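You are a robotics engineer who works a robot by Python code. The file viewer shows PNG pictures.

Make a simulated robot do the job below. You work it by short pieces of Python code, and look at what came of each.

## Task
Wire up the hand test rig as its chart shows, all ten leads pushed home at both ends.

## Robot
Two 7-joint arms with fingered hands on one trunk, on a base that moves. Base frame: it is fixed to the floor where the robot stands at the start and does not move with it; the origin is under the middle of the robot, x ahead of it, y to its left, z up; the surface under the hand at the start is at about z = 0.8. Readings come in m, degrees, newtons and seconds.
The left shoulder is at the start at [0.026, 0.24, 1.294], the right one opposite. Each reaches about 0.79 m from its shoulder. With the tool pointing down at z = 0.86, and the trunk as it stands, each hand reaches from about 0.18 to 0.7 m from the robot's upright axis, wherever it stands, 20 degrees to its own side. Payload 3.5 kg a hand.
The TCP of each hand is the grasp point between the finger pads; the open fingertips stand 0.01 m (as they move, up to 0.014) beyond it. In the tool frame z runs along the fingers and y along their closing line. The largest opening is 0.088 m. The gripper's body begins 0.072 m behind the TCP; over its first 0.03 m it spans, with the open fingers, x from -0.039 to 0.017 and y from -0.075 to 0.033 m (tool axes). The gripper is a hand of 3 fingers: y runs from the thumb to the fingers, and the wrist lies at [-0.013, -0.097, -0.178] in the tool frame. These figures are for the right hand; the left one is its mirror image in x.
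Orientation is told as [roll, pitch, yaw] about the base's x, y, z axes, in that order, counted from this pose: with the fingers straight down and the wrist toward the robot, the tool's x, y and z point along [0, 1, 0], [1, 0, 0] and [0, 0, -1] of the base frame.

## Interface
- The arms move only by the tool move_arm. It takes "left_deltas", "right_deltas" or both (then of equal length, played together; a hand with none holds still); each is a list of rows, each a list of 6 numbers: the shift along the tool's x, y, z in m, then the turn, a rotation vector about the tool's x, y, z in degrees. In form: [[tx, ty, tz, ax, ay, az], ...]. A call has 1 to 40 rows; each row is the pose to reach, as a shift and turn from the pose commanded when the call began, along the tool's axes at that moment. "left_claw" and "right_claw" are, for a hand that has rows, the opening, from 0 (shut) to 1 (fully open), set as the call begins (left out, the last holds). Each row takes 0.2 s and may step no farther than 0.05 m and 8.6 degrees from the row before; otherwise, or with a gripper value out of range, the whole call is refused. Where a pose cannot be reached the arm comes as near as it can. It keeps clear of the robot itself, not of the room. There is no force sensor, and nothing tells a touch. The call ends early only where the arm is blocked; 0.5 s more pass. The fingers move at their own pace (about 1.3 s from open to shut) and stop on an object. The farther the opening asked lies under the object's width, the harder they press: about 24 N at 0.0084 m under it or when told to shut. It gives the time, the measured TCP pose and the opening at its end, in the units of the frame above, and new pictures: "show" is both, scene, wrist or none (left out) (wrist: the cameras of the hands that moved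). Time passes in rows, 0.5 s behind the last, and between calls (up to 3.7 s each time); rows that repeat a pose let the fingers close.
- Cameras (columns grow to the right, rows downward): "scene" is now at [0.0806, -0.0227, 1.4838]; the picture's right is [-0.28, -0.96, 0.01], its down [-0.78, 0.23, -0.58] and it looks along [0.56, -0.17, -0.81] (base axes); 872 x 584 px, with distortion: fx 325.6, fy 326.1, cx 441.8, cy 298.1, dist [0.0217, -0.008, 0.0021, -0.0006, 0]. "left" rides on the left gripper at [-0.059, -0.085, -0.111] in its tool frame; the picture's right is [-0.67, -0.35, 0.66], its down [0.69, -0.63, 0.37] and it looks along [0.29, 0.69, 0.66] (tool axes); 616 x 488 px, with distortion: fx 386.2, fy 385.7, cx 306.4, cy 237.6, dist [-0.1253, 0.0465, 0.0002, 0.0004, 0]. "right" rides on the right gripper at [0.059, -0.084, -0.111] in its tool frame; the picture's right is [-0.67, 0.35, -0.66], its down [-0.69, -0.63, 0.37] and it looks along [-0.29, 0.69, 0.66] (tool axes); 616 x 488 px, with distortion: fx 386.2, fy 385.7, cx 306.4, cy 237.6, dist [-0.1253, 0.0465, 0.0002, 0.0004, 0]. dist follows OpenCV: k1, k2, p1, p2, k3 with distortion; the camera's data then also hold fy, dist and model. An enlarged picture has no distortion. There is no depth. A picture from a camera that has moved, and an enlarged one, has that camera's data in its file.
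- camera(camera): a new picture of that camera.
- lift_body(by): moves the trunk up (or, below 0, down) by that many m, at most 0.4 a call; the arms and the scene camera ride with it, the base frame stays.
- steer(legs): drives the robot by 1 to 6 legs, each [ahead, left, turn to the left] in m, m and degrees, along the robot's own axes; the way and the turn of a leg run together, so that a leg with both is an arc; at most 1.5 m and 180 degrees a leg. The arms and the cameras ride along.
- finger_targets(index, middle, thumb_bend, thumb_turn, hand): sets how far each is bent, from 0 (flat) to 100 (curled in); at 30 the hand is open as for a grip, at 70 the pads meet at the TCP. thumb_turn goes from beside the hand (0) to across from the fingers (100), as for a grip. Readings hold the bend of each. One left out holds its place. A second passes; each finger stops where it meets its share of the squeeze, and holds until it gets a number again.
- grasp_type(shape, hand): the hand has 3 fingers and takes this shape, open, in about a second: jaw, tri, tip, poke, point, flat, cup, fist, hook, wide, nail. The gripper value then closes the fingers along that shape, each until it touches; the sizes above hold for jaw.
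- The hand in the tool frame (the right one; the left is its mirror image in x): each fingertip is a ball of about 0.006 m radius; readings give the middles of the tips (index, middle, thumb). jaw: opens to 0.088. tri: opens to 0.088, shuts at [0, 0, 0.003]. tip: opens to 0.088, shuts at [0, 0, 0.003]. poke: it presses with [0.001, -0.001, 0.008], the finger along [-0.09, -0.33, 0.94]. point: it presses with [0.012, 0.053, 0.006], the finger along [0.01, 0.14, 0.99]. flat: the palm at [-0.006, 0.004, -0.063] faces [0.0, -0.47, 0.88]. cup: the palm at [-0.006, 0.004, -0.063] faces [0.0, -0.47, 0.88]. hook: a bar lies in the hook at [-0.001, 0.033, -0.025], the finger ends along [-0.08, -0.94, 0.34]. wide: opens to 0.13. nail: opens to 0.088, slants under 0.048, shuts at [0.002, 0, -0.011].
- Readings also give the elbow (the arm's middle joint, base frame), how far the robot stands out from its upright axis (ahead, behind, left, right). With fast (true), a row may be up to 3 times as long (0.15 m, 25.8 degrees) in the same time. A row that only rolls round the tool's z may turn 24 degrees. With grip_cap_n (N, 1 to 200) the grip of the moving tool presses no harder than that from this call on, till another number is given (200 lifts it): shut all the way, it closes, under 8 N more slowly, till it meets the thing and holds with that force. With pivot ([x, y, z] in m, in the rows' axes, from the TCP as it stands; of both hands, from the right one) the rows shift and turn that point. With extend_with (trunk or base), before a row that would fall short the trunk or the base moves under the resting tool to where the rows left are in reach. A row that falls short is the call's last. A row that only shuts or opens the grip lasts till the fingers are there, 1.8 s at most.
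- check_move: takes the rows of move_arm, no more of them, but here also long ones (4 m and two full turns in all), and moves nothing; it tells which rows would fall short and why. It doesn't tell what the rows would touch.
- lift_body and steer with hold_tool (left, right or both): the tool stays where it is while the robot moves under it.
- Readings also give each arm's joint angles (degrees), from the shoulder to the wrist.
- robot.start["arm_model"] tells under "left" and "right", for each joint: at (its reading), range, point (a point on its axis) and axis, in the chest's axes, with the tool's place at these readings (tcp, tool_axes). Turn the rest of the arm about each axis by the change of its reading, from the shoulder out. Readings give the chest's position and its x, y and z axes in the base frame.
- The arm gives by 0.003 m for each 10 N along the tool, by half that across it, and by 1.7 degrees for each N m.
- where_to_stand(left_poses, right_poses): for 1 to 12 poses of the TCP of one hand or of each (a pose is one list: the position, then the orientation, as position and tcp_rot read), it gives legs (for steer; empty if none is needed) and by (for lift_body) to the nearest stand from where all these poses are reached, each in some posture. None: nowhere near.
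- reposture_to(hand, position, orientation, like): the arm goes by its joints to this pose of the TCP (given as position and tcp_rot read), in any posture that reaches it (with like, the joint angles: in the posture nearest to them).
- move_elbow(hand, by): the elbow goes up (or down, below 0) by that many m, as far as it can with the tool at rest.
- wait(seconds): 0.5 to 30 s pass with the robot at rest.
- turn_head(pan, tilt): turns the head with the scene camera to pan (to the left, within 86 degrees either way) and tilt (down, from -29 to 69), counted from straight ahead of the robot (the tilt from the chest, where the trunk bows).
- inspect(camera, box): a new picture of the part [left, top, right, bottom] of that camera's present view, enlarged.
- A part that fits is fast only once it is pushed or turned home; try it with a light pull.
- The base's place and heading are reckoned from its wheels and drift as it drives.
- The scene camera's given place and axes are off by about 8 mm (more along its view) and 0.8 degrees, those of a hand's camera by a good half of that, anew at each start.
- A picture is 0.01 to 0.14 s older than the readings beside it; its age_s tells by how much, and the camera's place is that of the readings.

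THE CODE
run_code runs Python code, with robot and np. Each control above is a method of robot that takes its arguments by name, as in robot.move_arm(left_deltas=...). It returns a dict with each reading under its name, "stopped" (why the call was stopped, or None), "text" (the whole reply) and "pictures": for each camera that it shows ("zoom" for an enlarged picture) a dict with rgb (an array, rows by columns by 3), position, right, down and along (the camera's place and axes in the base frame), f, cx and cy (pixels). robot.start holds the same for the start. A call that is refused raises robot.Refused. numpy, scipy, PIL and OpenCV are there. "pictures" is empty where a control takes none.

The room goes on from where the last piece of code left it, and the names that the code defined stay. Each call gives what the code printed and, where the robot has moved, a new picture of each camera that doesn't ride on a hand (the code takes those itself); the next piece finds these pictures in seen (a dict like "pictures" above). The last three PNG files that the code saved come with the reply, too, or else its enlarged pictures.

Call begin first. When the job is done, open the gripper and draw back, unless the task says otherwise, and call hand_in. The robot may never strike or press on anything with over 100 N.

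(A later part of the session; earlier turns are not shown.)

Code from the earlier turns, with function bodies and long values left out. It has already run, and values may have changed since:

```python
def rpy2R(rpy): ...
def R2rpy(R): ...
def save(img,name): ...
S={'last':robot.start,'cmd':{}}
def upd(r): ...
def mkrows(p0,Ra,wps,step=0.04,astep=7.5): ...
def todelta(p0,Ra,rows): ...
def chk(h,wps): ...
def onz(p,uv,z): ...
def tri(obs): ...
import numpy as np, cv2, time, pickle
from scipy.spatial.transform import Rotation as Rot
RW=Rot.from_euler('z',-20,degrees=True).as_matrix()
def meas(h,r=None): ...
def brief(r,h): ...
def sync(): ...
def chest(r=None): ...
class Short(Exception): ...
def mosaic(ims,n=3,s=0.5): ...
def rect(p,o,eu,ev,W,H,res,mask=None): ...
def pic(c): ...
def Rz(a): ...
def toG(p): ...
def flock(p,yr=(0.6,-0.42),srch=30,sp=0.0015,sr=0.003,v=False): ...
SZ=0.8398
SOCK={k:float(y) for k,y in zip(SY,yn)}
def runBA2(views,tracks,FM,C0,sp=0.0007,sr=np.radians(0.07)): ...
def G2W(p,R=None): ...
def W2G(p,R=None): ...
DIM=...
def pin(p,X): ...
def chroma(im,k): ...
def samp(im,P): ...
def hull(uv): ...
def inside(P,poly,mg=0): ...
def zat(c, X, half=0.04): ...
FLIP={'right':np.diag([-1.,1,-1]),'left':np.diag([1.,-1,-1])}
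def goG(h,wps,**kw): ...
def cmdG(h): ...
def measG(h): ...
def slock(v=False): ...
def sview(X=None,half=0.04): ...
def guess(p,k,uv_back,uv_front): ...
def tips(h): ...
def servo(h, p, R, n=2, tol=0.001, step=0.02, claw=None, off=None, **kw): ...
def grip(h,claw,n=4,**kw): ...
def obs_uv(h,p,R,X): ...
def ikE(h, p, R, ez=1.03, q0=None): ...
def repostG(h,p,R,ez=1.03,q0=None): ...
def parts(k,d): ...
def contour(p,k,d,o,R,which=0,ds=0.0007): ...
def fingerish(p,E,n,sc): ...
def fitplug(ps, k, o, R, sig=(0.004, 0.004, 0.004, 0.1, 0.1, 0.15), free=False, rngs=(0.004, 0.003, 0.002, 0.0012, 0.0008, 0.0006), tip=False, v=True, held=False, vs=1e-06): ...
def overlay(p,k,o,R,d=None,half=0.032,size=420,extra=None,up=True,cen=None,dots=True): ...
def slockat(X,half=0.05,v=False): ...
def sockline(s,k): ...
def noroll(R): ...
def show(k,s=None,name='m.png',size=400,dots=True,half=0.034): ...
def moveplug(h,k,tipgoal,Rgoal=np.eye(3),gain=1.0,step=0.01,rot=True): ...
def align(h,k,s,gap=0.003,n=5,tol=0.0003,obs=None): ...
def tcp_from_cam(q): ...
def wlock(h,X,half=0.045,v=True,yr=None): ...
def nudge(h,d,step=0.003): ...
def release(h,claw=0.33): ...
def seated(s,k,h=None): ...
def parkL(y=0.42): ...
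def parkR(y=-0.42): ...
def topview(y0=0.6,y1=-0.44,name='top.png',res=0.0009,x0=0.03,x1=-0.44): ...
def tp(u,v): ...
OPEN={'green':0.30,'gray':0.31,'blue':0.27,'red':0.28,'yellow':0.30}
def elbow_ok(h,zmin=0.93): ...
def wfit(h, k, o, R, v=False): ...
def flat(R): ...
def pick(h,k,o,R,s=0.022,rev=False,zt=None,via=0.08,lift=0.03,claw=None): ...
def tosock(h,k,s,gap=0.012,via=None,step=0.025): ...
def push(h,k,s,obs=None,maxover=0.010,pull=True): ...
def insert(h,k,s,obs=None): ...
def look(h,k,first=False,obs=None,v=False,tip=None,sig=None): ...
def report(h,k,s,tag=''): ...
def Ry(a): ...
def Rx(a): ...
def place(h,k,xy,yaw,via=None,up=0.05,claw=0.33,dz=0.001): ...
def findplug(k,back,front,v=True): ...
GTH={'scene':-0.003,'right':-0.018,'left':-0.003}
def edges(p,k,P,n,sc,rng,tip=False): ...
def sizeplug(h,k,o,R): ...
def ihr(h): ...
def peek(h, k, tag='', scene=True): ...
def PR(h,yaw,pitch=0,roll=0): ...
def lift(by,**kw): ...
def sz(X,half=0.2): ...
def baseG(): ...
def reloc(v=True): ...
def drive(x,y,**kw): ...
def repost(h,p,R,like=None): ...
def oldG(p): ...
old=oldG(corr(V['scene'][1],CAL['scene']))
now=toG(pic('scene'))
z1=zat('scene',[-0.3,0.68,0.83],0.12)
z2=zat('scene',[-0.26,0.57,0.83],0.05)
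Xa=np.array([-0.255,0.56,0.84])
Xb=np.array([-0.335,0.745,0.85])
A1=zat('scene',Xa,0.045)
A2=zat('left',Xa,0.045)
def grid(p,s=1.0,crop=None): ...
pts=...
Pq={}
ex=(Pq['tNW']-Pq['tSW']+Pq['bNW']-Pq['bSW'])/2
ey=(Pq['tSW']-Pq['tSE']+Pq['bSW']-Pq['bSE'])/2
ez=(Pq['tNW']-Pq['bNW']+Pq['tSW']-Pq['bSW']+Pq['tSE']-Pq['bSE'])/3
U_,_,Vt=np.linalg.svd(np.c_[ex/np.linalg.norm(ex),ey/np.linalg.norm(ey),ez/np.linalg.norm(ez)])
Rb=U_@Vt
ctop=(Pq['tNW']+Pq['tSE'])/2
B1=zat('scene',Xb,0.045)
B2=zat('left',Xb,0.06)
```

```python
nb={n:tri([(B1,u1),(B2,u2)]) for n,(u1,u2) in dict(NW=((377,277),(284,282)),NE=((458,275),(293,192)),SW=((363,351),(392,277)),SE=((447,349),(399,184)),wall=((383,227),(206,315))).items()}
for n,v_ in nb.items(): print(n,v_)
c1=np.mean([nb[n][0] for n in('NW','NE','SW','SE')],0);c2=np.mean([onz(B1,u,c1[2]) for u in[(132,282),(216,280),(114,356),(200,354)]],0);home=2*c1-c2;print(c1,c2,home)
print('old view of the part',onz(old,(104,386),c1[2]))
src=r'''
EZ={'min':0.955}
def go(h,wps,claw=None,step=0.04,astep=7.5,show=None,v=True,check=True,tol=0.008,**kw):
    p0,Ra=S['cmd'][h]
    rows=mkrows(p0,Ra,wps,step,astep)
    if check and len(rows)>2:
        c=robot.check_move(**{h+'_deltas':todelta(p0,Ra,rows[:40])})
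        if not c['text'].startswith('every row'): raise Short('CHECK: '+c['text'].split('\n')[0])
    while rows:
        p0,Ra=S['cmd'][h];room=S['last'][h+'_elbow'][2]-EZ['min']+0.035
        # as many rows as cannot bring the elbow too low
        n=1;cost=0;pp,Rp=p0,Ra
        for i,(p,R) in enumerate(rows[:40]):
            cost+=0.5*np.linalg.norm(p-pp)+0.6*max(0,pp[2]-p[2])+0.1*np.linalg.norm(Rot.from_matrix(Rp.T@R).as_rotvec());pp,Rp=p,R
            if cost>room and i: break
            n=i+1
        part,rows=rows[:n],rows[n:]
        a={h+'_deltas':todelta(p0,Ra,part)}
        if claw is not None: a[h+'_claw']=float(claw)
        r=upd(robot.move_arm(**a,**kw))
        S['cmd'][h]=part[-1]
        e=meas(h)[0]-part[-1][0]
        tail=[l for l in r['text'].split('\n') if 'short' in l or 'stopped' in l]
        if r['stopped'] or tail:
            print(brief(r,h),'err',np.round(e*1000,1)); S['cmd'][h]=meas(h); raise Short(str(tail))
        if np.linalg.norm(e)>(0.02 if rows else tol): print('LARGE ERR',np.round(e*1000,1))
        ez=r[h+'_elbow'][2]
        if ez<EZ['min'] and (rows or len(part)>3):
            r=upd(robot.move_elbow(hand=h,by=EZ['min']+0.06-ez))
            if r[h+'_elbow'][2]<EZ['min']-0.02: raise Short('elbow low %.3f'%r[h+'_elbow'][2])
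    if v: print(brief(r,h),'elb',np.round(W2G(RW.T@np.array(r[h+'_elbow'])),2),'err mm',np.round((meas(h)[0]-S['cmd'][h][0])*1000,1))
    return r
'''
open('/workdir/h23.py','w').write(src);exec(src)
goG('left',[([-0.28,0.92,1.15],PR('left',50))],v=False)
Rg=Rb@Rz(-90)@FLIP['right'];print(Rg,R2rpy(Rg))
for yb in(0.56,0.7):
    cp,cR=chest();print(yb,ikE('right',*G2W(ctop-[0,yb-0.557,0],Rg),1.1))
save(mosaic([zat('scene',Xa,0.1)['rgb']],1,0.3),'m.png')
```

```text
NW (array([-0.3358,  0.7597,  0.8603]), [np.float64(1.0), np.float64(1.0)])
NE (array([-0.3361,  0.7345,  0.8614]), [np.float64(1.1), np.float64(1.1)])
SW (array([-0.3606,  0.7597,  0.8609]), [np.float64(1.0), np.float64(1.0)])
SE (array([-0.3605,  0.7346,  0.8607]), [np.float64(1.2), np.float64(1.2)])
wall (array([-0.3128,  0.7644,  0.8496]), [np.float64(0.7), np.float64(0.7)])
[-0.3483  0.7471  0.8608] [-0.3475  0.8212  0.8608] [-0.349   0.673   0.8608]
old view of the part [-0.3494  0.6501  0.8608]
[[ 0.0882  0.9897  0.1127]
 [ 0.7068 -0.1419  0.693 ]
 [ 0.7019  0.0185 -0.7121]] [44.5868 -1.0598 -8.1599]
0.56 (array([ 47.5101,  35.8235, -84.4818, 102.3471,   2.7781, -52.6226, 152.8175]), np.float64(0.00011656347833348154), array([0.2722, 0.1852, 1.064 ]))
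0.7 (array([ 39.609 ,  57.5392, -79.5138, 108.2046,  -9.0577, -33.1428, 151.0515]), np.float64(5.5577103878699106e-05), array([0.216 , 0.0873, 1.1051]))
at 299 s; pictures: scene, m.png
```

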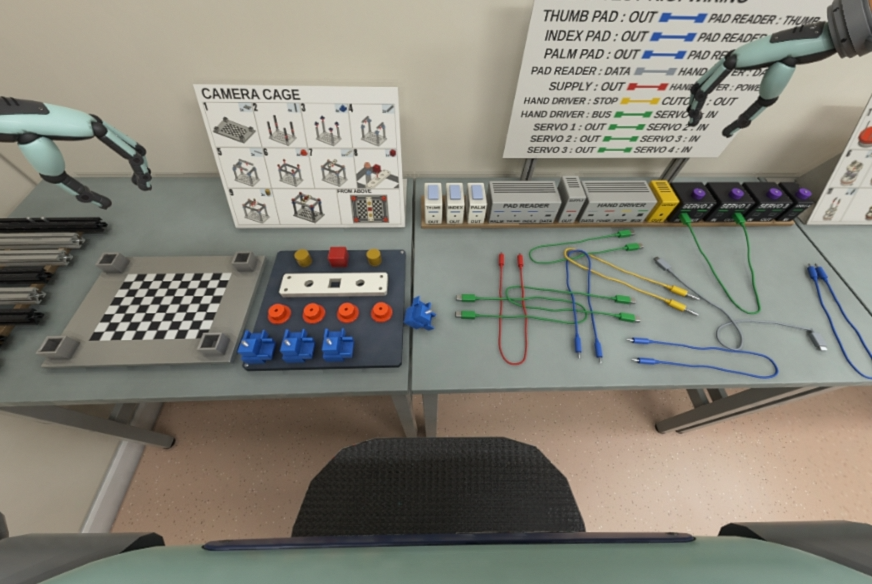

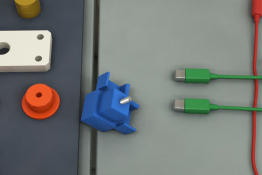

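```python
h='right';g=ctop-Rb[:,2]*0.0045+Rb[:,2]*0.003+Rg[:,0]*0.002
Rup=Rz(-90)@FLIP['right']
path=[([-0.24,0.38,1.05],rpy2R([20,0,10])),(g+Rb[:,2]*0.10,Rg),(g,Rg),(g+[0,-0.01,0.08],Rg),(home+[0,-0.04,0.07],Rup),(home,Rup)]
print(chk(h,[G2W(*w) for w in path])['text'].split('\n')[0])
goG(h,path[:2]+[(g+Rb[:,2]*0.04,Rg,0.015)],claw=0.5)
def cube(c,R,w=0.025,hh=0.024): return [np.array([c+R@[a*w/2,b*w/2,z] for a,b in((1,1),(1,-1),(-1,-1),(-1,1))]) for z in(0,-hh)]
def drawon(p,polys):
    im=p['rgb'].copy()
    for X in polys: cv2.polylines(im,[pin(p,X).astype(np.int32)],True,(255,255,0),1,cv2.LINE_AA)
    return im
save(mosaic([drawon(zat(c,ctop,0.06),cube(ctop,Rb)) for c in('right','scene')],2,0.7),'m.png')
```

```text
every row is in reach
t=304 right p=[0.4397 0.5465 0.8692] rpy=[44.3 -0.8 -7.2] w=0.0401 J=[22.5, 30.8, -52.2, 109.2, 17.3, -53.1, 109.5] stop=None elb [-0.55  0.19  0.99] err mm [ 1.4  1.3 -2.7]
at 304 s; pictures: scene, m.png
```

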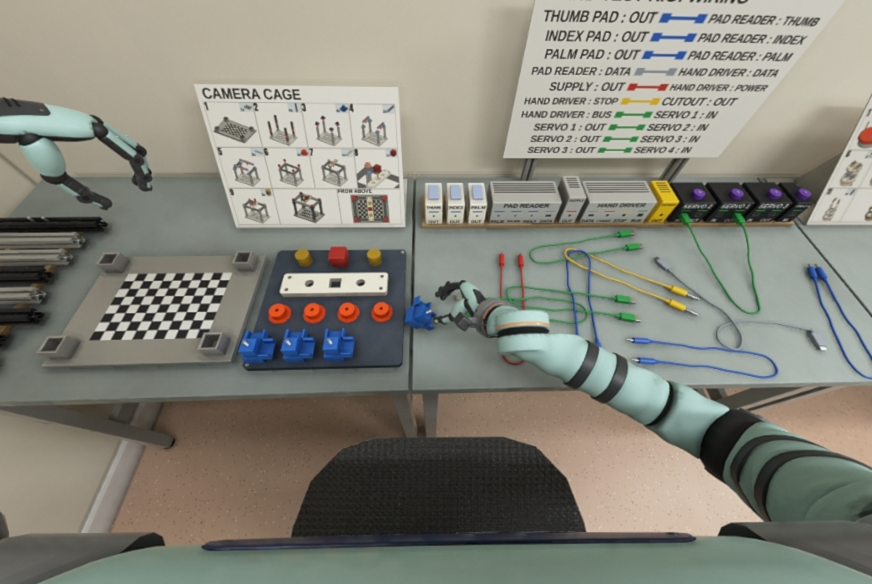

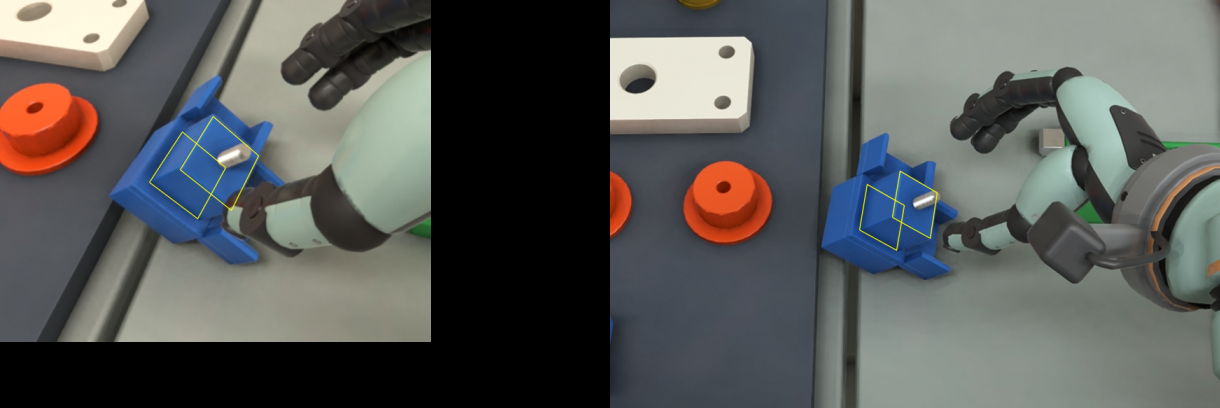

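```python
g2=g-Rb[:,2]*0.001
print(servo(h,g2+Rb[:,2]*0.012,Rg,step=0.01,claw=0.44));print(servo(h,g2,Rg,step=0.005))
ims=[drawon(zat(c,ctop,0.05),cube(ctop,Rb)) for c in('right','scene')]
r=grip(h,0.2,n=6);print(r['right_gripper_width'],np.round(tips(h)*1000,1).ravel())
nudge(h,[0,-0.003,0.02],0.006);r=upd(robot.wait(seconds=1));print(r['right_gripper_width'],np.round(tips(h)*1000,1).ravel())
c_=ctop+[0,-0.003,0.02]
ims+=[drawon(zat(c,c_,0.05),cube(c_,Rb)) for c in('right','scene')]
save(mosaic(ims,2,0.55),'m.png')
```

```text
[-0.4  0.5 -1.1]
[-1.  -0.4 -0.1]
0.0209 [  4.9  16.    3.6  -8.7  15.9   2.6  -0.1 -16.3   1.4]
0.0206 [  4.9  16.    3.6  -9.6  16.8   2.3  -0.1 -16.3   1.4]
at 312 s; pictures: scene, m.png
```

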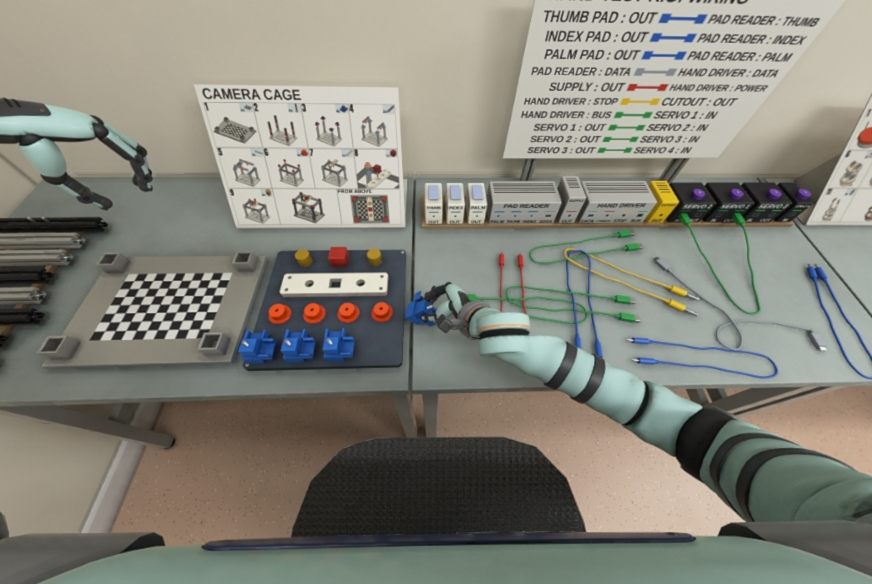

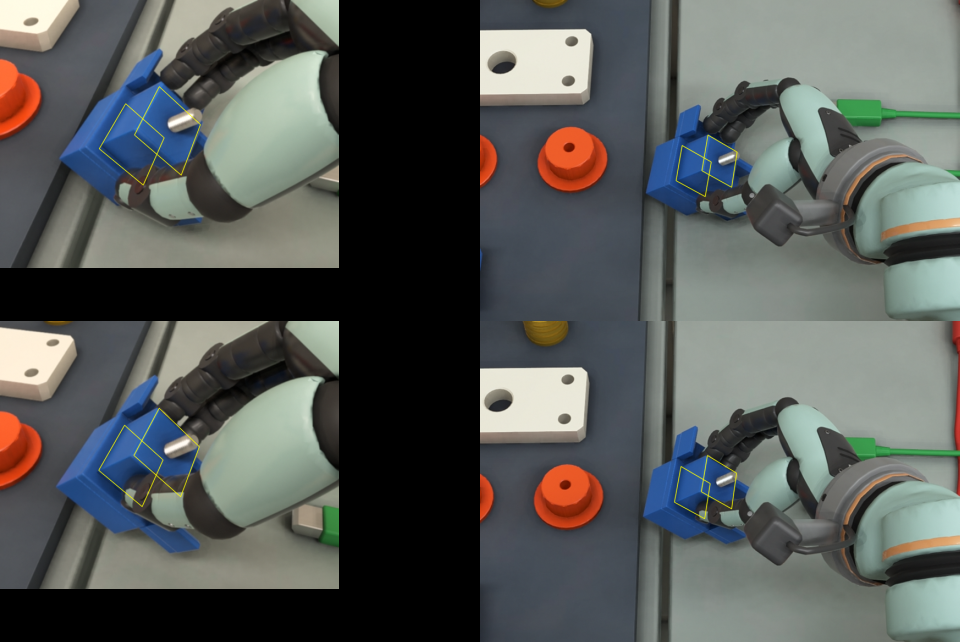

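```python
pc,Rc=cmdG(h);pm,Rm=measG(h);cin=Rm.T@(c_-pm);print(cin)
def tc(c,R): return np.array(c)-R@cin
goG(h,[(tc([-0.31,0.555,0.875],Rg),Rg,0.012),(tc([-0.349,0.57,0.873],Rup),Rup,0.008),(tc(home+[0,-0.002,0.012],Rup),Rup,0.012)],astep=5)
print(servo(h,tc(home+[0,-0.001,0.005],Rup),Rup,step=0.004))
c_=home+[0,-0.001,0.005]
save(mosaic([drawon(zat(c,c_,0.07),cube(c_,np.eye(3))) for c in('right','scene')],2,0.7),'m.png')
```

```text
[-0.0012  0.0019 -0.005 ]
t=318 right p=[0.364  0.6709 0.8682] rpy=[-0.2 -0.   0.9] w=0.0207 J=[36.3, -5.0, -64.7, 92.3, 33.3, -121.4, 114.7] stop=None elb [-0.51  0.38  0.99] err mm [-0.8  0.9 -0.4]
[-0.9  1.7  0. ]
at 320 s; pictures: scene, m.png
```

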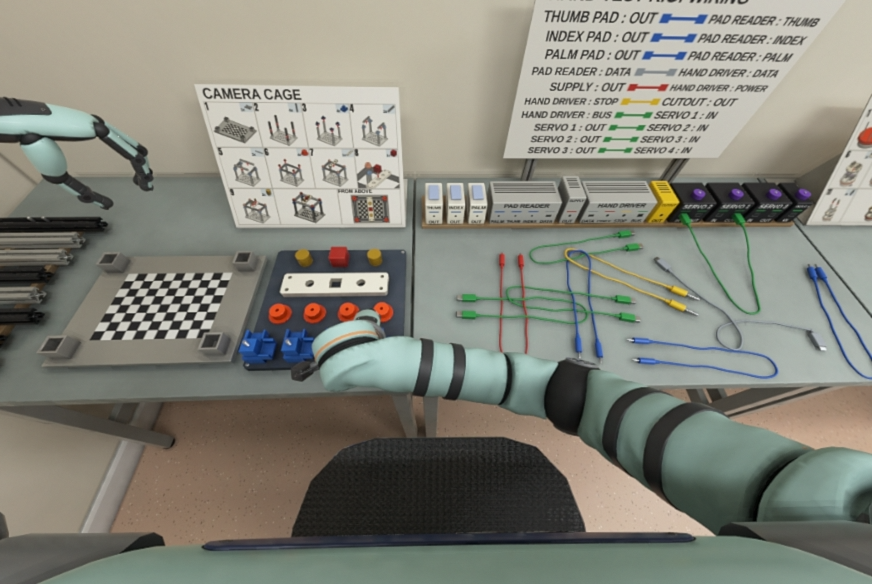

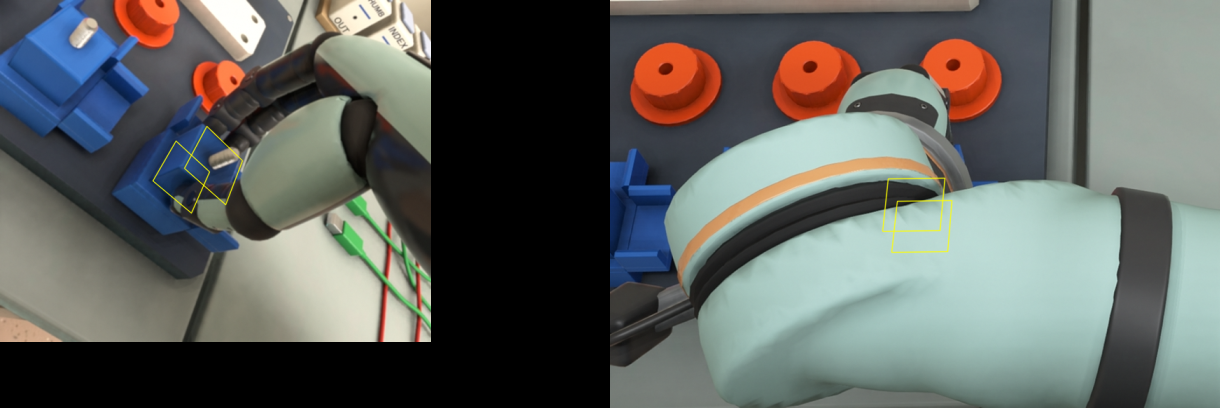

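```python
nudge(h,[0,0,-0.0055],0.002);grip(h,0.42,n=5)
pc,Rc=cmdG(h)
goG(h,[(pc+[0,0,0.03],Rc,0.008),(pc+[0.03,-0.04,0.10],Rc,0.02),([-0.24,0.35,1.08],rpy2R([0,0,25])),([-0.22,0.2,1.15],rpy2R([0,0,40]))])
TGnow=S['TG'].copy();now=zat('scene',[-0.25,0.76,0.82],0.2)
a=rect(old,[-0.08,0.95,0.82],[0,-1,0],[-1,0,0],560,480,0.0007)[0];b=rect(now,[-0.08,0.95,0.82],[0,-1,0],[-1,0,0],560,480,0.0007)[0]
save(np.hstack([a,b]),'m.png')
```

```text
t=330 right p=[0.5028 0.2018 1.1477] rpy=[-0.3  0.1 41.1] w=0.0352 J=[39.6, 64.5, -1.2, 99.1, 119.7, -109.9, 22.2] stop=None elb [-0.52  0.06  1.16] err mm [-1.8  1.5 -3.1]
at 330 s; pictures: scene, m.png
```

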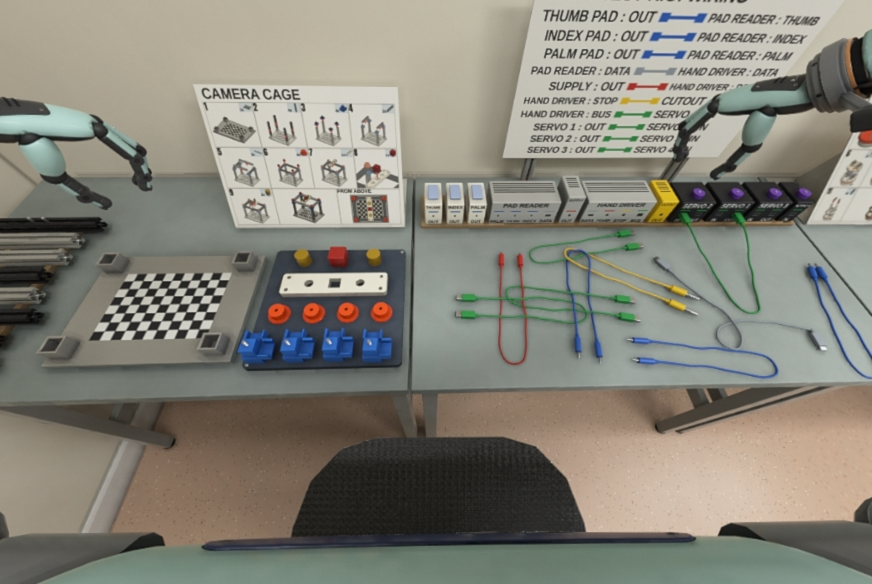

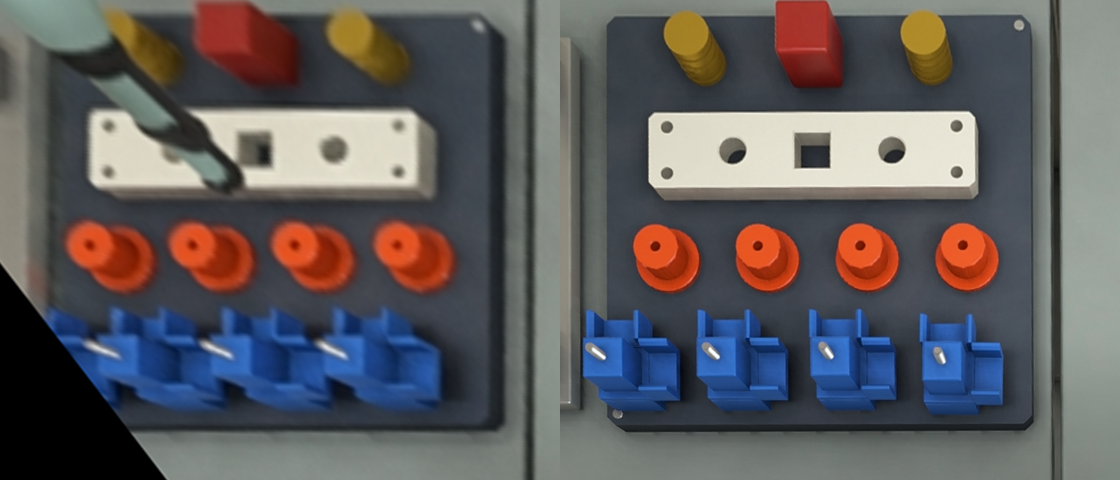

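```python
src=r'''
def lift(by,**kw):
    rem=by
    while abs(rem)>1e-4:
        st=rem
        if rem<0:
            for h in('left','right'):
                ez=S['last'][h+'_elbow'][2]
                if ez<EZ['min']+0.07: upd(robot.move_elbow(hand=h,by=EZ['min']+0.14-ez))
            room=min(S['last'][h+'_elbow'][2] for h in('left','right'))-EZ['min']
            if room<0.01: raise Short('elbow low for lift')
            st=max(rem,-room/1.4 if room>0.04 else -0.03)
            if not kw and min(meas(h)[0][2] for h in('left','right'))+st<0.9: raise Short('hand low for lift')
        r=upd(robot.lift_body(by=float(st),**kw));sync();rem-=st
        if r['stopped']: print('lift:',r['stopped']);break
    return r
def trunk(): return -(S['last']['trunk travel left (down, up)'][1]-0.089)
def setT(t,**kw):
    if abs(t-trunk())>0.01: return lift(t-trunk(),**kw)
def state():
    print('trunk %.3f'%trunk(),'base',np.round(baseG(),3),*[f"{h[0]} {np.round(measG(h)[0],3)} ez {S['last'][h+'_elbow'][2]:.2f} J {np.round(S['last'][h+'_joint angles']).astype(int).tolist()}" for h in('left','right')])
'''
open('/workdir/h24.py','w').write(src);exec(src)
GTH['left']=0.0
goG('left',[([-0.25,0.85,1.2],PR('left',35))],v=False);goG('right',[([-0.24,0.22,1.2],rpy2R([0,0,50]))],v=False)
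r=upd(robot.turn_head(pan=0,tilt=50))
drive(-0.70,0.19);setT(-0.26);state();reloc();drive(-0.655,0.19);reloc();state()
```

```text
base [-0.696  0.183 -0.587]
trunk -0.260 base [-0.696  0.183 -0.587] l [-0.252  0.479  0.991] ez 1.15 J [55, 120, -22, 118, 157, -68, -11] r [-0.238 -0.15   0.989] ez 1.06 J [25, 100, 20, 111, 146, -88, 8]
reloc 428 [5.29 8.18 0.32] res 0.08
reloc 505 [0.13 0.03 0.01] res 0.11
base [-0.657  0.188 -0.92 ]
reloc 485 [ 0.74  0.31 -0.  ] res 0.13
trunk -0.260 base [-0.657  0.188 -0.918] l [-0.207  0.483  0.991] ez 1.15 J [55, 120, -21, 118, 157, -68, -11] r [-0.197 -0.146  0.988] ez 1.06 J [25, 100, 20, 111, 146, -88, 8]
at 342 s; pictures: scene, 1416_zoom.png, 1419_zoom.png, 1420_zoom.png
```

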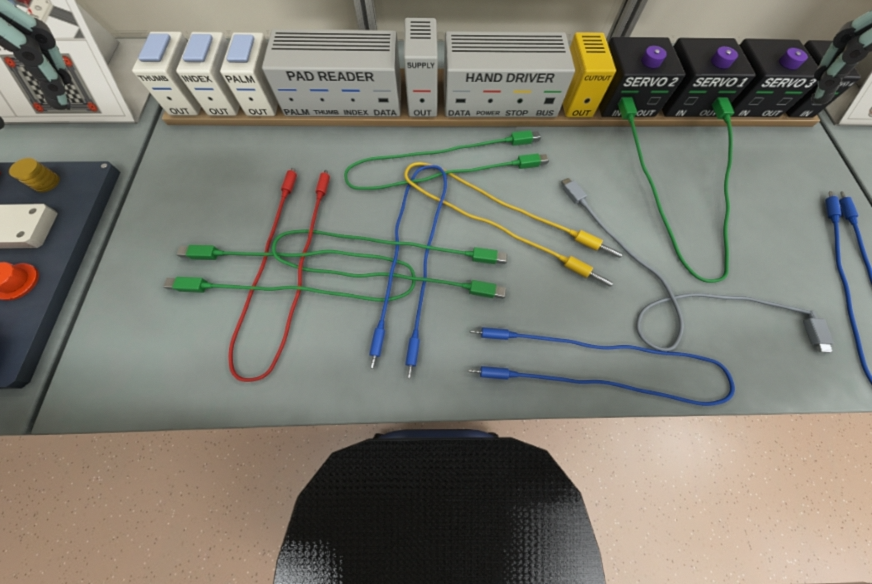

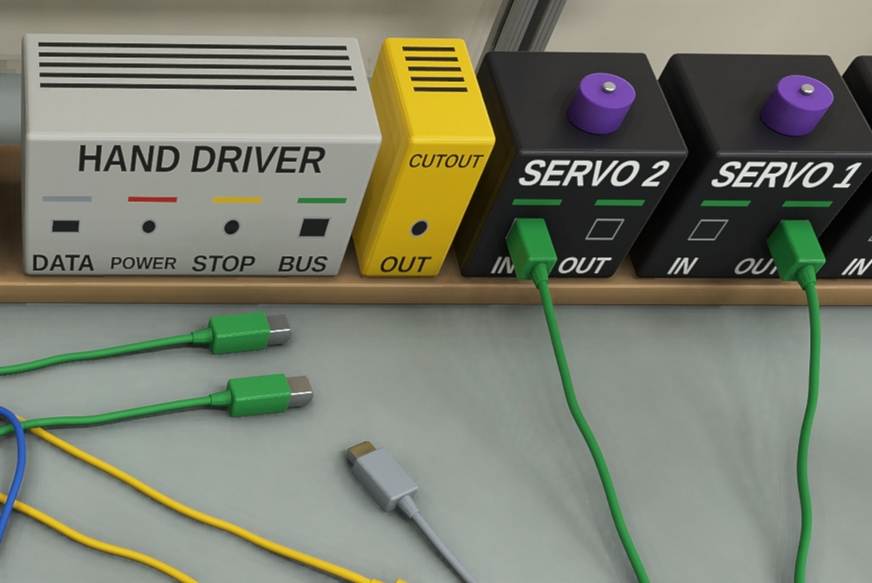

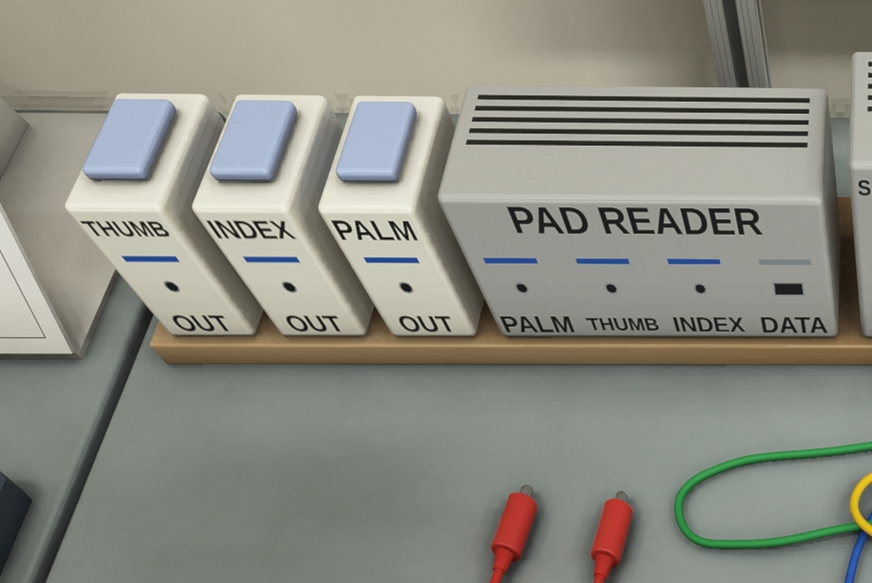

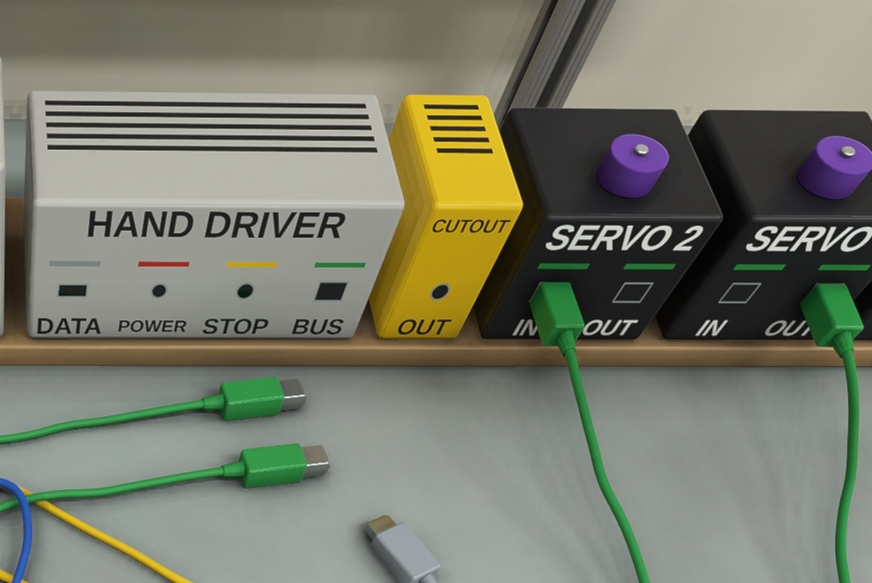

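```python
def tiny(): save(np.zeros((2,2,3),np.uint8),'t.png')
t_=open('/workdir/h17.py').read().replace("    for i in range(12):\n","    grip(h,max(0,(DIM[k][1]-0.0087)/0.089),n=2)\n    for i in range(12):\n");open('/workdir/h17.py','w').write(t_);exec(t_)
h='left';k='gray';s='R_DATA'
goG('right',[([-0.22,-0.25,1.0],rpy2R([0,0,50]))],v=False)
o,R=findplug(k,[-0.148,-0.014,0],[-0.118,0.001,0])
goG(h,[([-0.17,0.2,0.97],PR(h,27))],v=False)
pick(h,k,o,R,tilt=3,claw=0.33)
tosock(h,k,s,via=[([-0.13,0.05,0.90],PR(h,25,3),0.025),([-0.09,0.22,0.89],PR(h,10,3),0.025)])
look(h,k,first=True);report(h,k,s);print(ihr(h));show(k,s);state()
```

```text
fit gray n [167] o [-0.1178  0.0014  0.8053] rpy [ 0.8  0.3 27.2] sd [0.11 0.14 0.14] med 0.42  
pick n 85 wrist-scene [ 1.8  2.6 -0.5] move [  2.    0.8 -15.2]
pick n 90 wrist-scene [ 1.5  2.8 -0.4] move [-0.3  1.5 -5.1]
grip z 0.8115 w 0.0149 0.014 [[-5.5, 11.2, 2.9], [9.3, 12.5, 2.7], [0.2, -12.2, 2.9]]
 | tip -12.5 -2.6 -6.0 | gap 21.98 | rpy 1.9 1.4 -1.1 | ih 18.9 -0.6 7.7 | n 69 116 lk 52 med 0.38
[ 1.6  4.3 -1.2]
trunk -0.260 base [-0.657  0.188 -0.918] l [-0.041  0.254  0.841] ez 1.00 J [93, 51, -62, 79, 131, -77, -25] r [-0.222 -0.251  0.999] ez 1.02 J [13, 90, 40, 98, 154, -114, 7]
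at 361 s; pictures: scene, m.png
```

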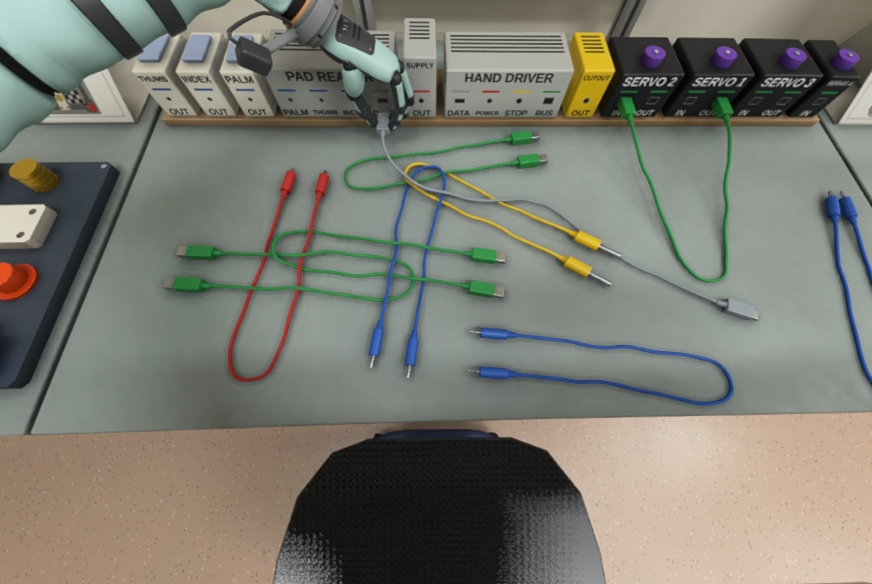

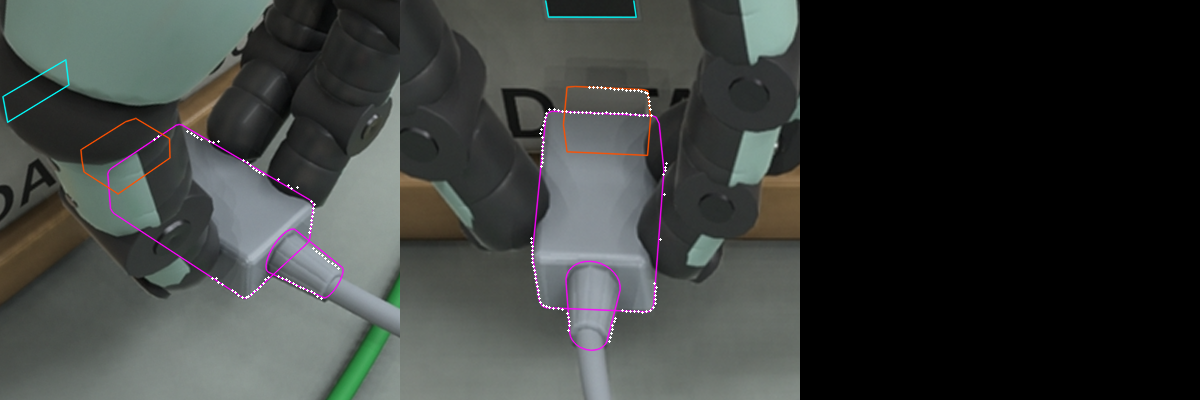

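```python
ok=insert(h,k,s);print(ok,np.round(tips(h)*1000,1).ravel())
if ok: release(h,0.35);seated(s,k)
show(k,s)
```

```text
al | tip -6.3 0.7 0.6 | gap 15.80 | rpy -0.4 -1.5 0.5 | ih 19.2 -0.5 7.8 | n 68 105 lk 60 med 0.43
al | tip -3.5 0.5 0.1 | gap 13.01 | rpy 0.7 1.5 0.1 | ih 19.1 -0.6 8.0 | n 69 116 lk 56 med 0.34
al | tip -3.5 -0.3 0.4 | gap 12.97 | rpy -0.3 0.0 -0.5 | ih 19.1 -0.6 7.9 | n 74 102 lk 60 med 0.32
al | tip -2.1 -0.0 -0.3 | gap 11.58 | rpy -0.3 0.1 -0.4 | ih 19.0 -0.6 7.9 | n 67 109 lk 61 med 0.29
in | tip 1.2 0.8 -0.2 | gap 8.31 | rpy 0.7 3.7 1.1 | ih 17.5 -1.0 8.9 | n 60 84 lk 47 med 0.36
in | tip 2.2 0.3 -0.3 | gap 7.28 | rpy 3.0 3.4 0.8 | ih 17.1 -0.9 8.7 | n 66 81 lk 47 med 0.29
in over 2.9 | tip 7.8 0.5 -1.2 | gap 1.66 | rpy 2.9 3.2 2.3 | ih 17.4 -0.1 8.9 | n 1 3 lk 57 med 0.05
in over 2.9 | tip 10.4 0.9 -1.2 | gap -0.89 | rpy 2.9 3.7 1.8 | ih 16.8 -0.3 8.8 | n 1 6 lk 53 med 0.13
home? over 3.3 | tip 12.0 0.9 -0.4 | gap -2.53 | rpy 3.4 4.1 -0.2 | ih 17.8 -0.3 8.6 | n 0 8 lk 93 med 0.21
home? over 2.7 | tip 14.5 0.5 0.1 | gap -5.06 | rpy 3.4 4.4 0.4 | ih 18.8 -0.3 8.2 | n 1 9 lk 99 med 0.28
home? over 4.2 | tip 15.0 0.3 -0.6 | gap -5.54 | rpy 3.6 4.0 -0.7 | ih 18.3 -0.2 8.5 | n 2 9 lk 100 med 0.32
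pull | tip 13.2 0.5 0.2 | gap -3.70 | rpy 4.3 4.2 -1.0 | ih 19.3 -0.5 8.2 | n 0 9 lk 93 med 0.28
True [ -4.7   9.9   3.    8.5   9.8   3.3  -0.4 -11.3   2.5]
seated R_DATA gap 0.30 dy dz [0. 0.] rpy [0. 0. 0.] [0]
at 374 s; pictures: scene, m.png
```

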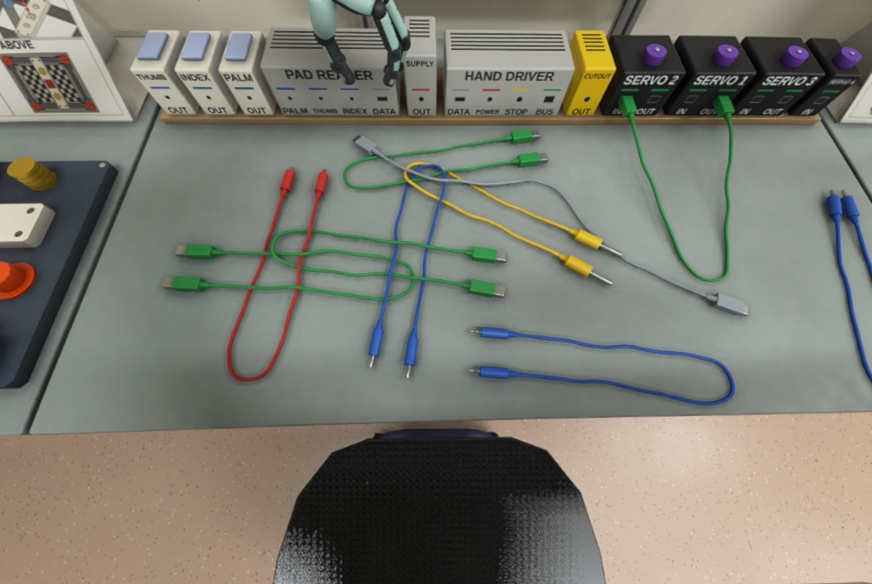

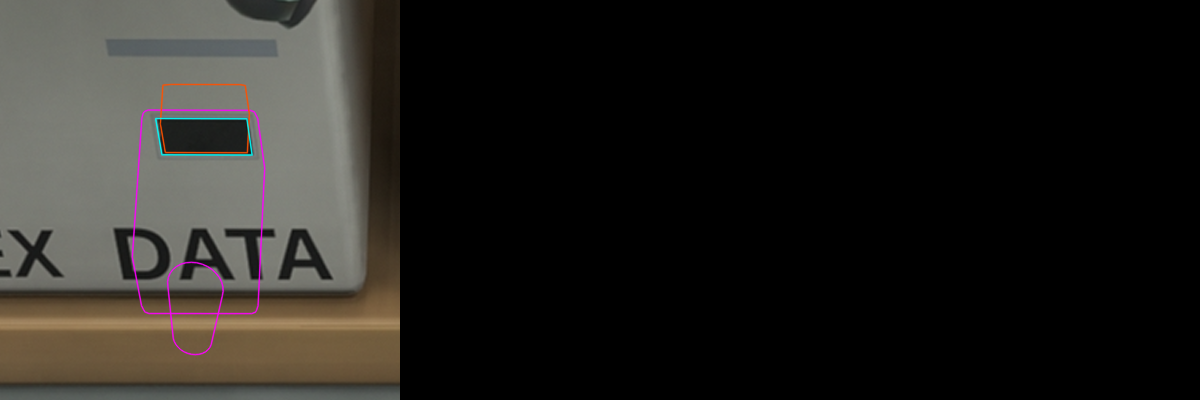

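```python
t_=open('/workdir/h18.py').read().replace("    if k in ROUND: R=noroll(R)\n    S['ih']","    if sum(S['fitq']['n'])<50: S['ps']=ps;S['plug']=(o,R);show(k);raise Short('plug lost? n=%s'%S['fitq']['n'])\n    if k in ROUND: R=noroll(R)\n    S['ih']");open('/workdir/h18.py','w').write(t_);exec(t_)
t_=open('/workdir/h16.py').read().replace("    zz=measG(h)[0][2];","    nudge(h,[0,0,-press],0.003)\n    zz=measG(h)[0][2];").replace("under=0.005):","under=0.005,press=0.002):");open('/workdir/h16.py','w').write(t_);exec(t_);exec(open('/workdir/h19.py').read())
goG(h,[([-0.14,0.4,0.97],PR(h,30))],v=False)
topview(0.42,0.1,res=0.0004,x0=0.0,x1=-0.18);
```

```text
at 376 s; pictures: scene, top.png
```

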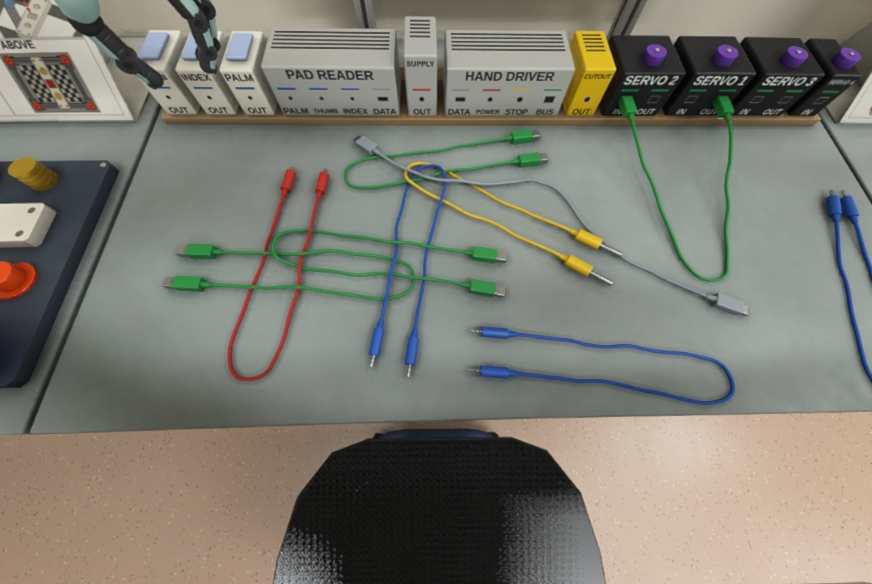

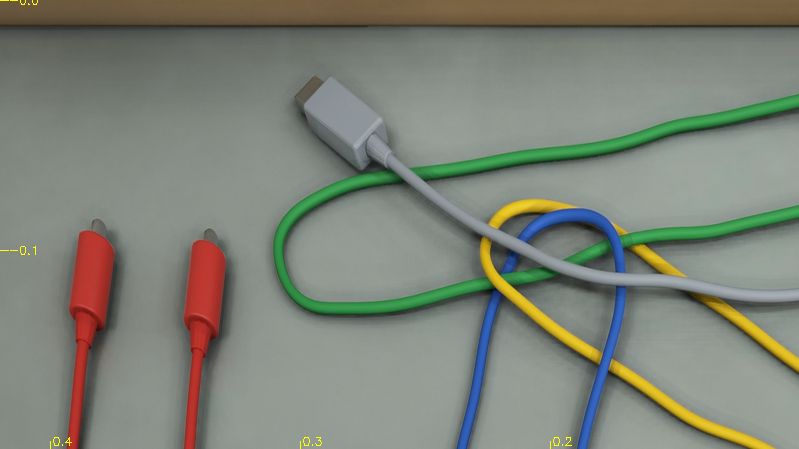

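```python
o,R=findplug(k,tp(372,147),tp(320,97))
pick(h,k,o,R,s=0.018,tilt=2,claw=0.29,lift=0,via=0.09)
pc,Rc=cmdG(h);goG(h,[(pc+[-0.004,-0.002,0.02],Rc,0.007)],v=False);slock();peek(h,k,'up');show(k)
```

```text
fit gray n [136] o [-0.0403  0.2923  0.8054] rpy [ 0.5  2.9 48.8] sd [0.14 0.14 0.17] med 0.40  
pick n 78 wrist-scene [ 1.7  2.5 -0.1] move [  1.5   2.2 -17.1]
pick n 67 wrist-scene [ 0.3  2.2 -0. ] move [-1.2 -0.2 -3.1]
grip z 0.8091 w 0.0148 0.0148 [[-5.4, 12.2, 3.0], [8.1, 12.4, 2.8], [-0.5, -12.9, 1.7]]
up ih [18.8  1.1  6.6] [-0.3  8.1 -0. ] n [75, 77] med 0.33 w 0.0144 [ -5.4  12.2   3.   10.3  11.5   3.   -0.5 -12.9   1.7]
at 385 s; pictures: scene, m.png
```

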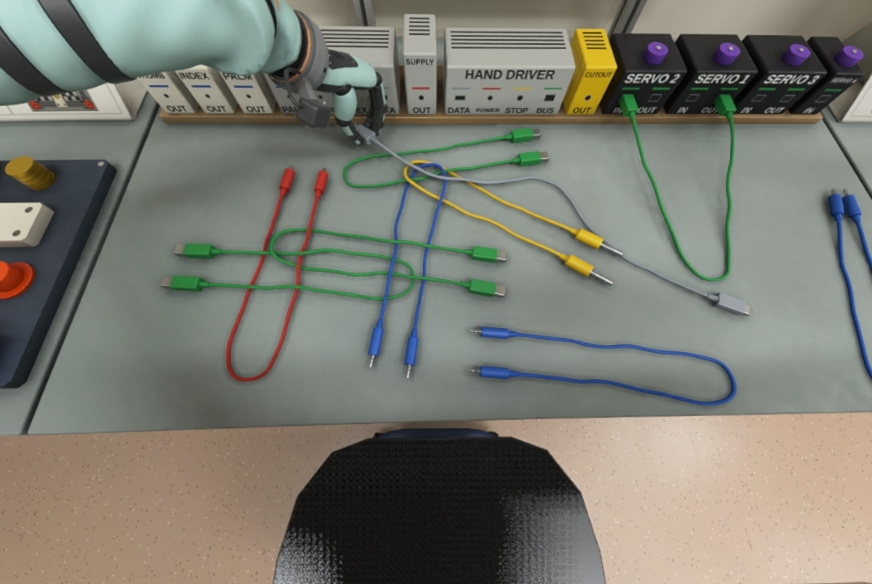

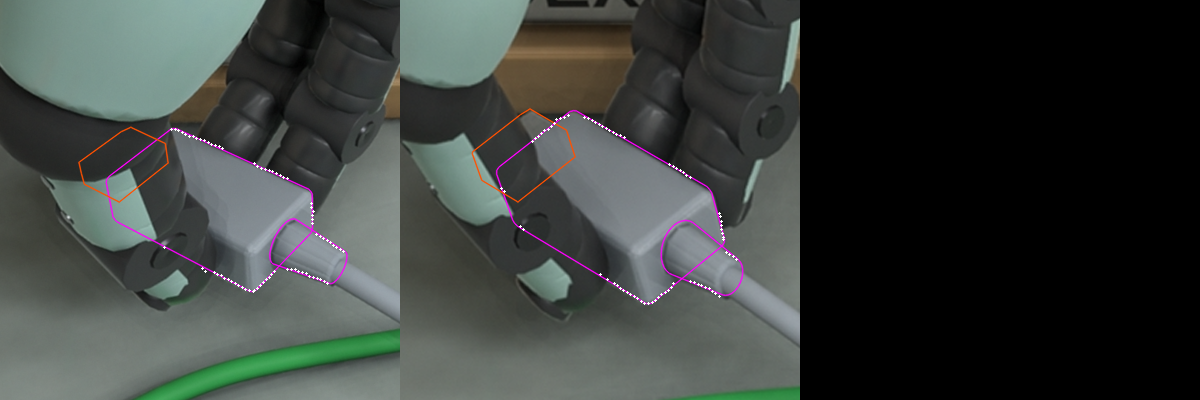

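```python
src=r'''
def push(h,k,s,obs=None,maxover=0.010,pull=True):
    Lt=DIM[k][3];x0=S['plug'][0][0];c0=cmdG(h)[0][0];tipx=lambda:S['plug'][0][0]+Lt
    over=lambda:(cmdG(h)[0][0]-c0)-(S['plug'][0][0]-x0)
    def lk(tag): look(h,k,obs=obs,tip=());return report(h,k,s,tag+' %.1f'%(over()*1000))
    moveplug(h,k,[0.004,SOCK[s],SZ],rot=False,step=0.003);lk('in');tight=False
    for i in range(14):
        gap=-S['plug'][0][0]
        if gap<0.0007: break
        if tipx()<0.003 and over()>0.0045: print('MISS');return False
        if over()>maxover: print('TOO HARD',over());return False
        if not tight and tipx()>0.0045 and over()>0.004: grip(h,max(0,(DIM[k][1]-0.0085)/0.089),n=2);tight=True
        o,R=S['plug'];lat=np.zeros(3)
        if gap>0.005: lat[1:]=np.clip(np.array([SOCK[s],SZ])-(o-R[:,0]*0.018)[1:],-0.0012,0.0012)*0.6
        nudge(h,lat+[min(0.007,max(0.0025,gap-0.002)) if over()<0.0035 and tipx()>0.003 else 0.002,0,0]);lk('in')
    g0=-S['plug'][0][0]
    for i in range(4):
        if over()>maxover-0.0015: break
        nudge(h,[0.0018,0,0]);lk('home?');g1=-S['plug'][0][0]
        if over()>0.0055 and g0-g1<0.00025: break
        g0=g1
    if -S['plug'][0][0]>0.0009: print('NOT HOME');return False
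    if pull:
        nudge(h,[-min(over()+0.001,0.008),0,0]);lk('pull')
        if -S['plug'][0][0]>0.0011: print('CAME OUT');return False
        nudge(h,[0.001,0,0])
    return True
def finish(h,k,s,obs=None):
    ok=insert(h,k,s,obs);print('OK' if ok else 'FAILED',np.round(tips(h)*1000,1).ravel())
    if ok: release(h,OPEN[k]+0.03);seated(s,k)
    show(k,s,size=330);return ok
def show(k,s=None,name='m.png',size=400,dots=True,half=0.034):
    o,R=S['plug'];save(mosaic([overlay(p,k,o,R,size=size,half=half,extra=[sockline(s,k)] if s else None,dots=dots) for p in S['ps']],len(S['ps']),1),name)
'''
open('/workdir/h25.py','w').write(src);exec(src)
tosock(h,k,s,via=[(cmdG(h)[0]+[-0.01,-0.005,0.015],cmdG(h)[1],0.01)],step=0.012)
look(h,k,first=True);report(h,k,s);finish(h,k,s)
```

```text
| tip -14.4 -0.1 2.9 | gap 23.86 | rpy 0.7 -0.3 1.3 | ih 18.4 -1.0 4.7 | n 74 80 lk 62 med 0.41
al | tip -7.3 1.8 -0.2 | gap 16.79 | rpy -0.2 -0.5 0.9 | ih 18.6 -1.1 4.8 | n 73 91 lk 71 med 0.37
al | tip -3.1 0.4 -1.2 | gap 12.65 | rpy 0.7 0.3 0.6 | ih 18.6 -1.4 5.0 | n 68 109 lk 58 med 0.30
al | tip -2.7 -0.0 0.4 | gap 12.20 | rpy 0.2 0.1 -0.1 | ih 18.6 -1.2 4.9 | n 77 93 lk 47 med 0.32
in 1.5 | tip 2.5 -0.7 -0.1 | gap 6.96 | rpy -1.7 1.5 0.7 | ih 17.4 -1.5 5.1 | n 84 78 lk 82 med 0.40
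in 3.5 | tip 2.5 -0.2 -0.2 | gap 6.97 | rpy -0.2 -2.2 -1.7 | ih 14.2 -0.7 4.6 | n 82 86 lk 79 med 0.51
in 5.4 | tip 2.6 -0.1 -0.4 | gap 6.93 | rpy 1.2 -1.6 -2.0 | ih 12.4 -0.9 4.6 | n 76 82 lk 49 med 0.38
MISS
FAILED [ -4.8  10.7   3.4   9.2  11.1   3.7   0.2 -13.2   2.6]
at 394 s; pictures: scene, m.png
```

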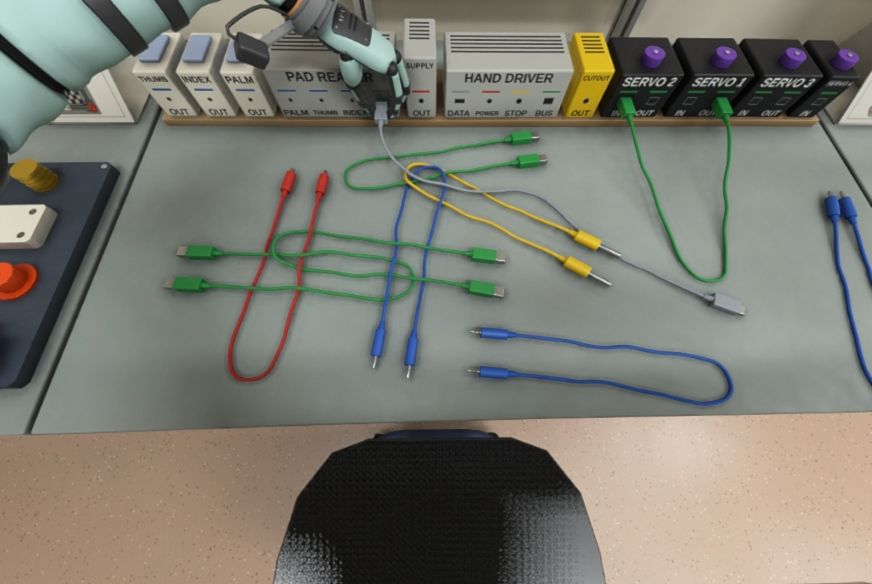

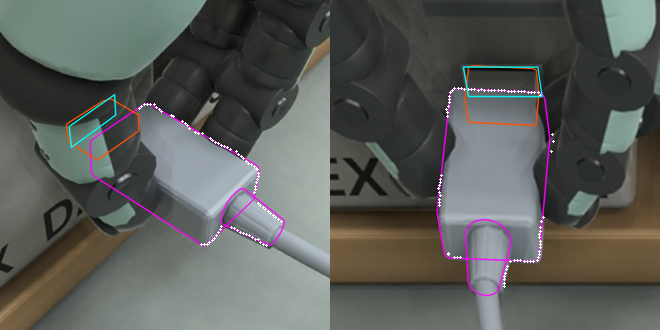

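```python
nudge(h,[-0.012,0,0])
f=sview();ta,tb=onz(f,(717,301),0.805),onz(f,(739,307),0.805);print(ta,tb)
goG('right',[([-0.27,-0.27,0.90],rpy2R([0,0,60])),([-0.285,-0.24,0.84],rpy2R([0,0,60]),0.02)])
z=zat('right',tb+[0,-0.008,0],0.02);print(z['position'])
goG('right',[([-0.24,-0.2,0.93],rpy2R([0,0,60])),([-0.14,0.06,0.90],rpy2R([0,-25,35]))])
z2=zat('right',[0,SOCK['D_DATA'],SZ],0.02);print(z2['position'])
g_=lambda im:np.clip(255*(im/255.)**0.55,0,255).astype(np.uint8)
save(mosaic([z['rgb'],g_(z2['rgb'])],2,0.9),'m.png')
```

```text
[-0.2928 -0.1504  0.805 ] [-0.3007 -0.1743  0.805 ]
t=400 right p=[ 0.4566 -0.2336  0.8405] rpy=[ 0.2 -0.2 61.1] w=0.0352 J=[-13.6, 73.3, 42.3, 114.7, 140.0, -96.2, -20.0] stop=None elb [-0.6  -0.35  0.95] err mm [ 1.1  0.3 -0.3]
[-0.3818 -0.2854  0.956 ]
t=404 right p=[0.5913 0.0679 0.9046] rpy=[  0.4 -25.5  36.6] w=0.035 J=[-19.0, 146.4, 29.5, 131.7, 163.4, 28.2, -48.1] stop=None elb [-0.41 -0.21  1.21] err mm [-1.8 -1.6  3.8]
[-0.2836  0.0323  0.9721]
at 404 s; pictures: scene, m.png
```

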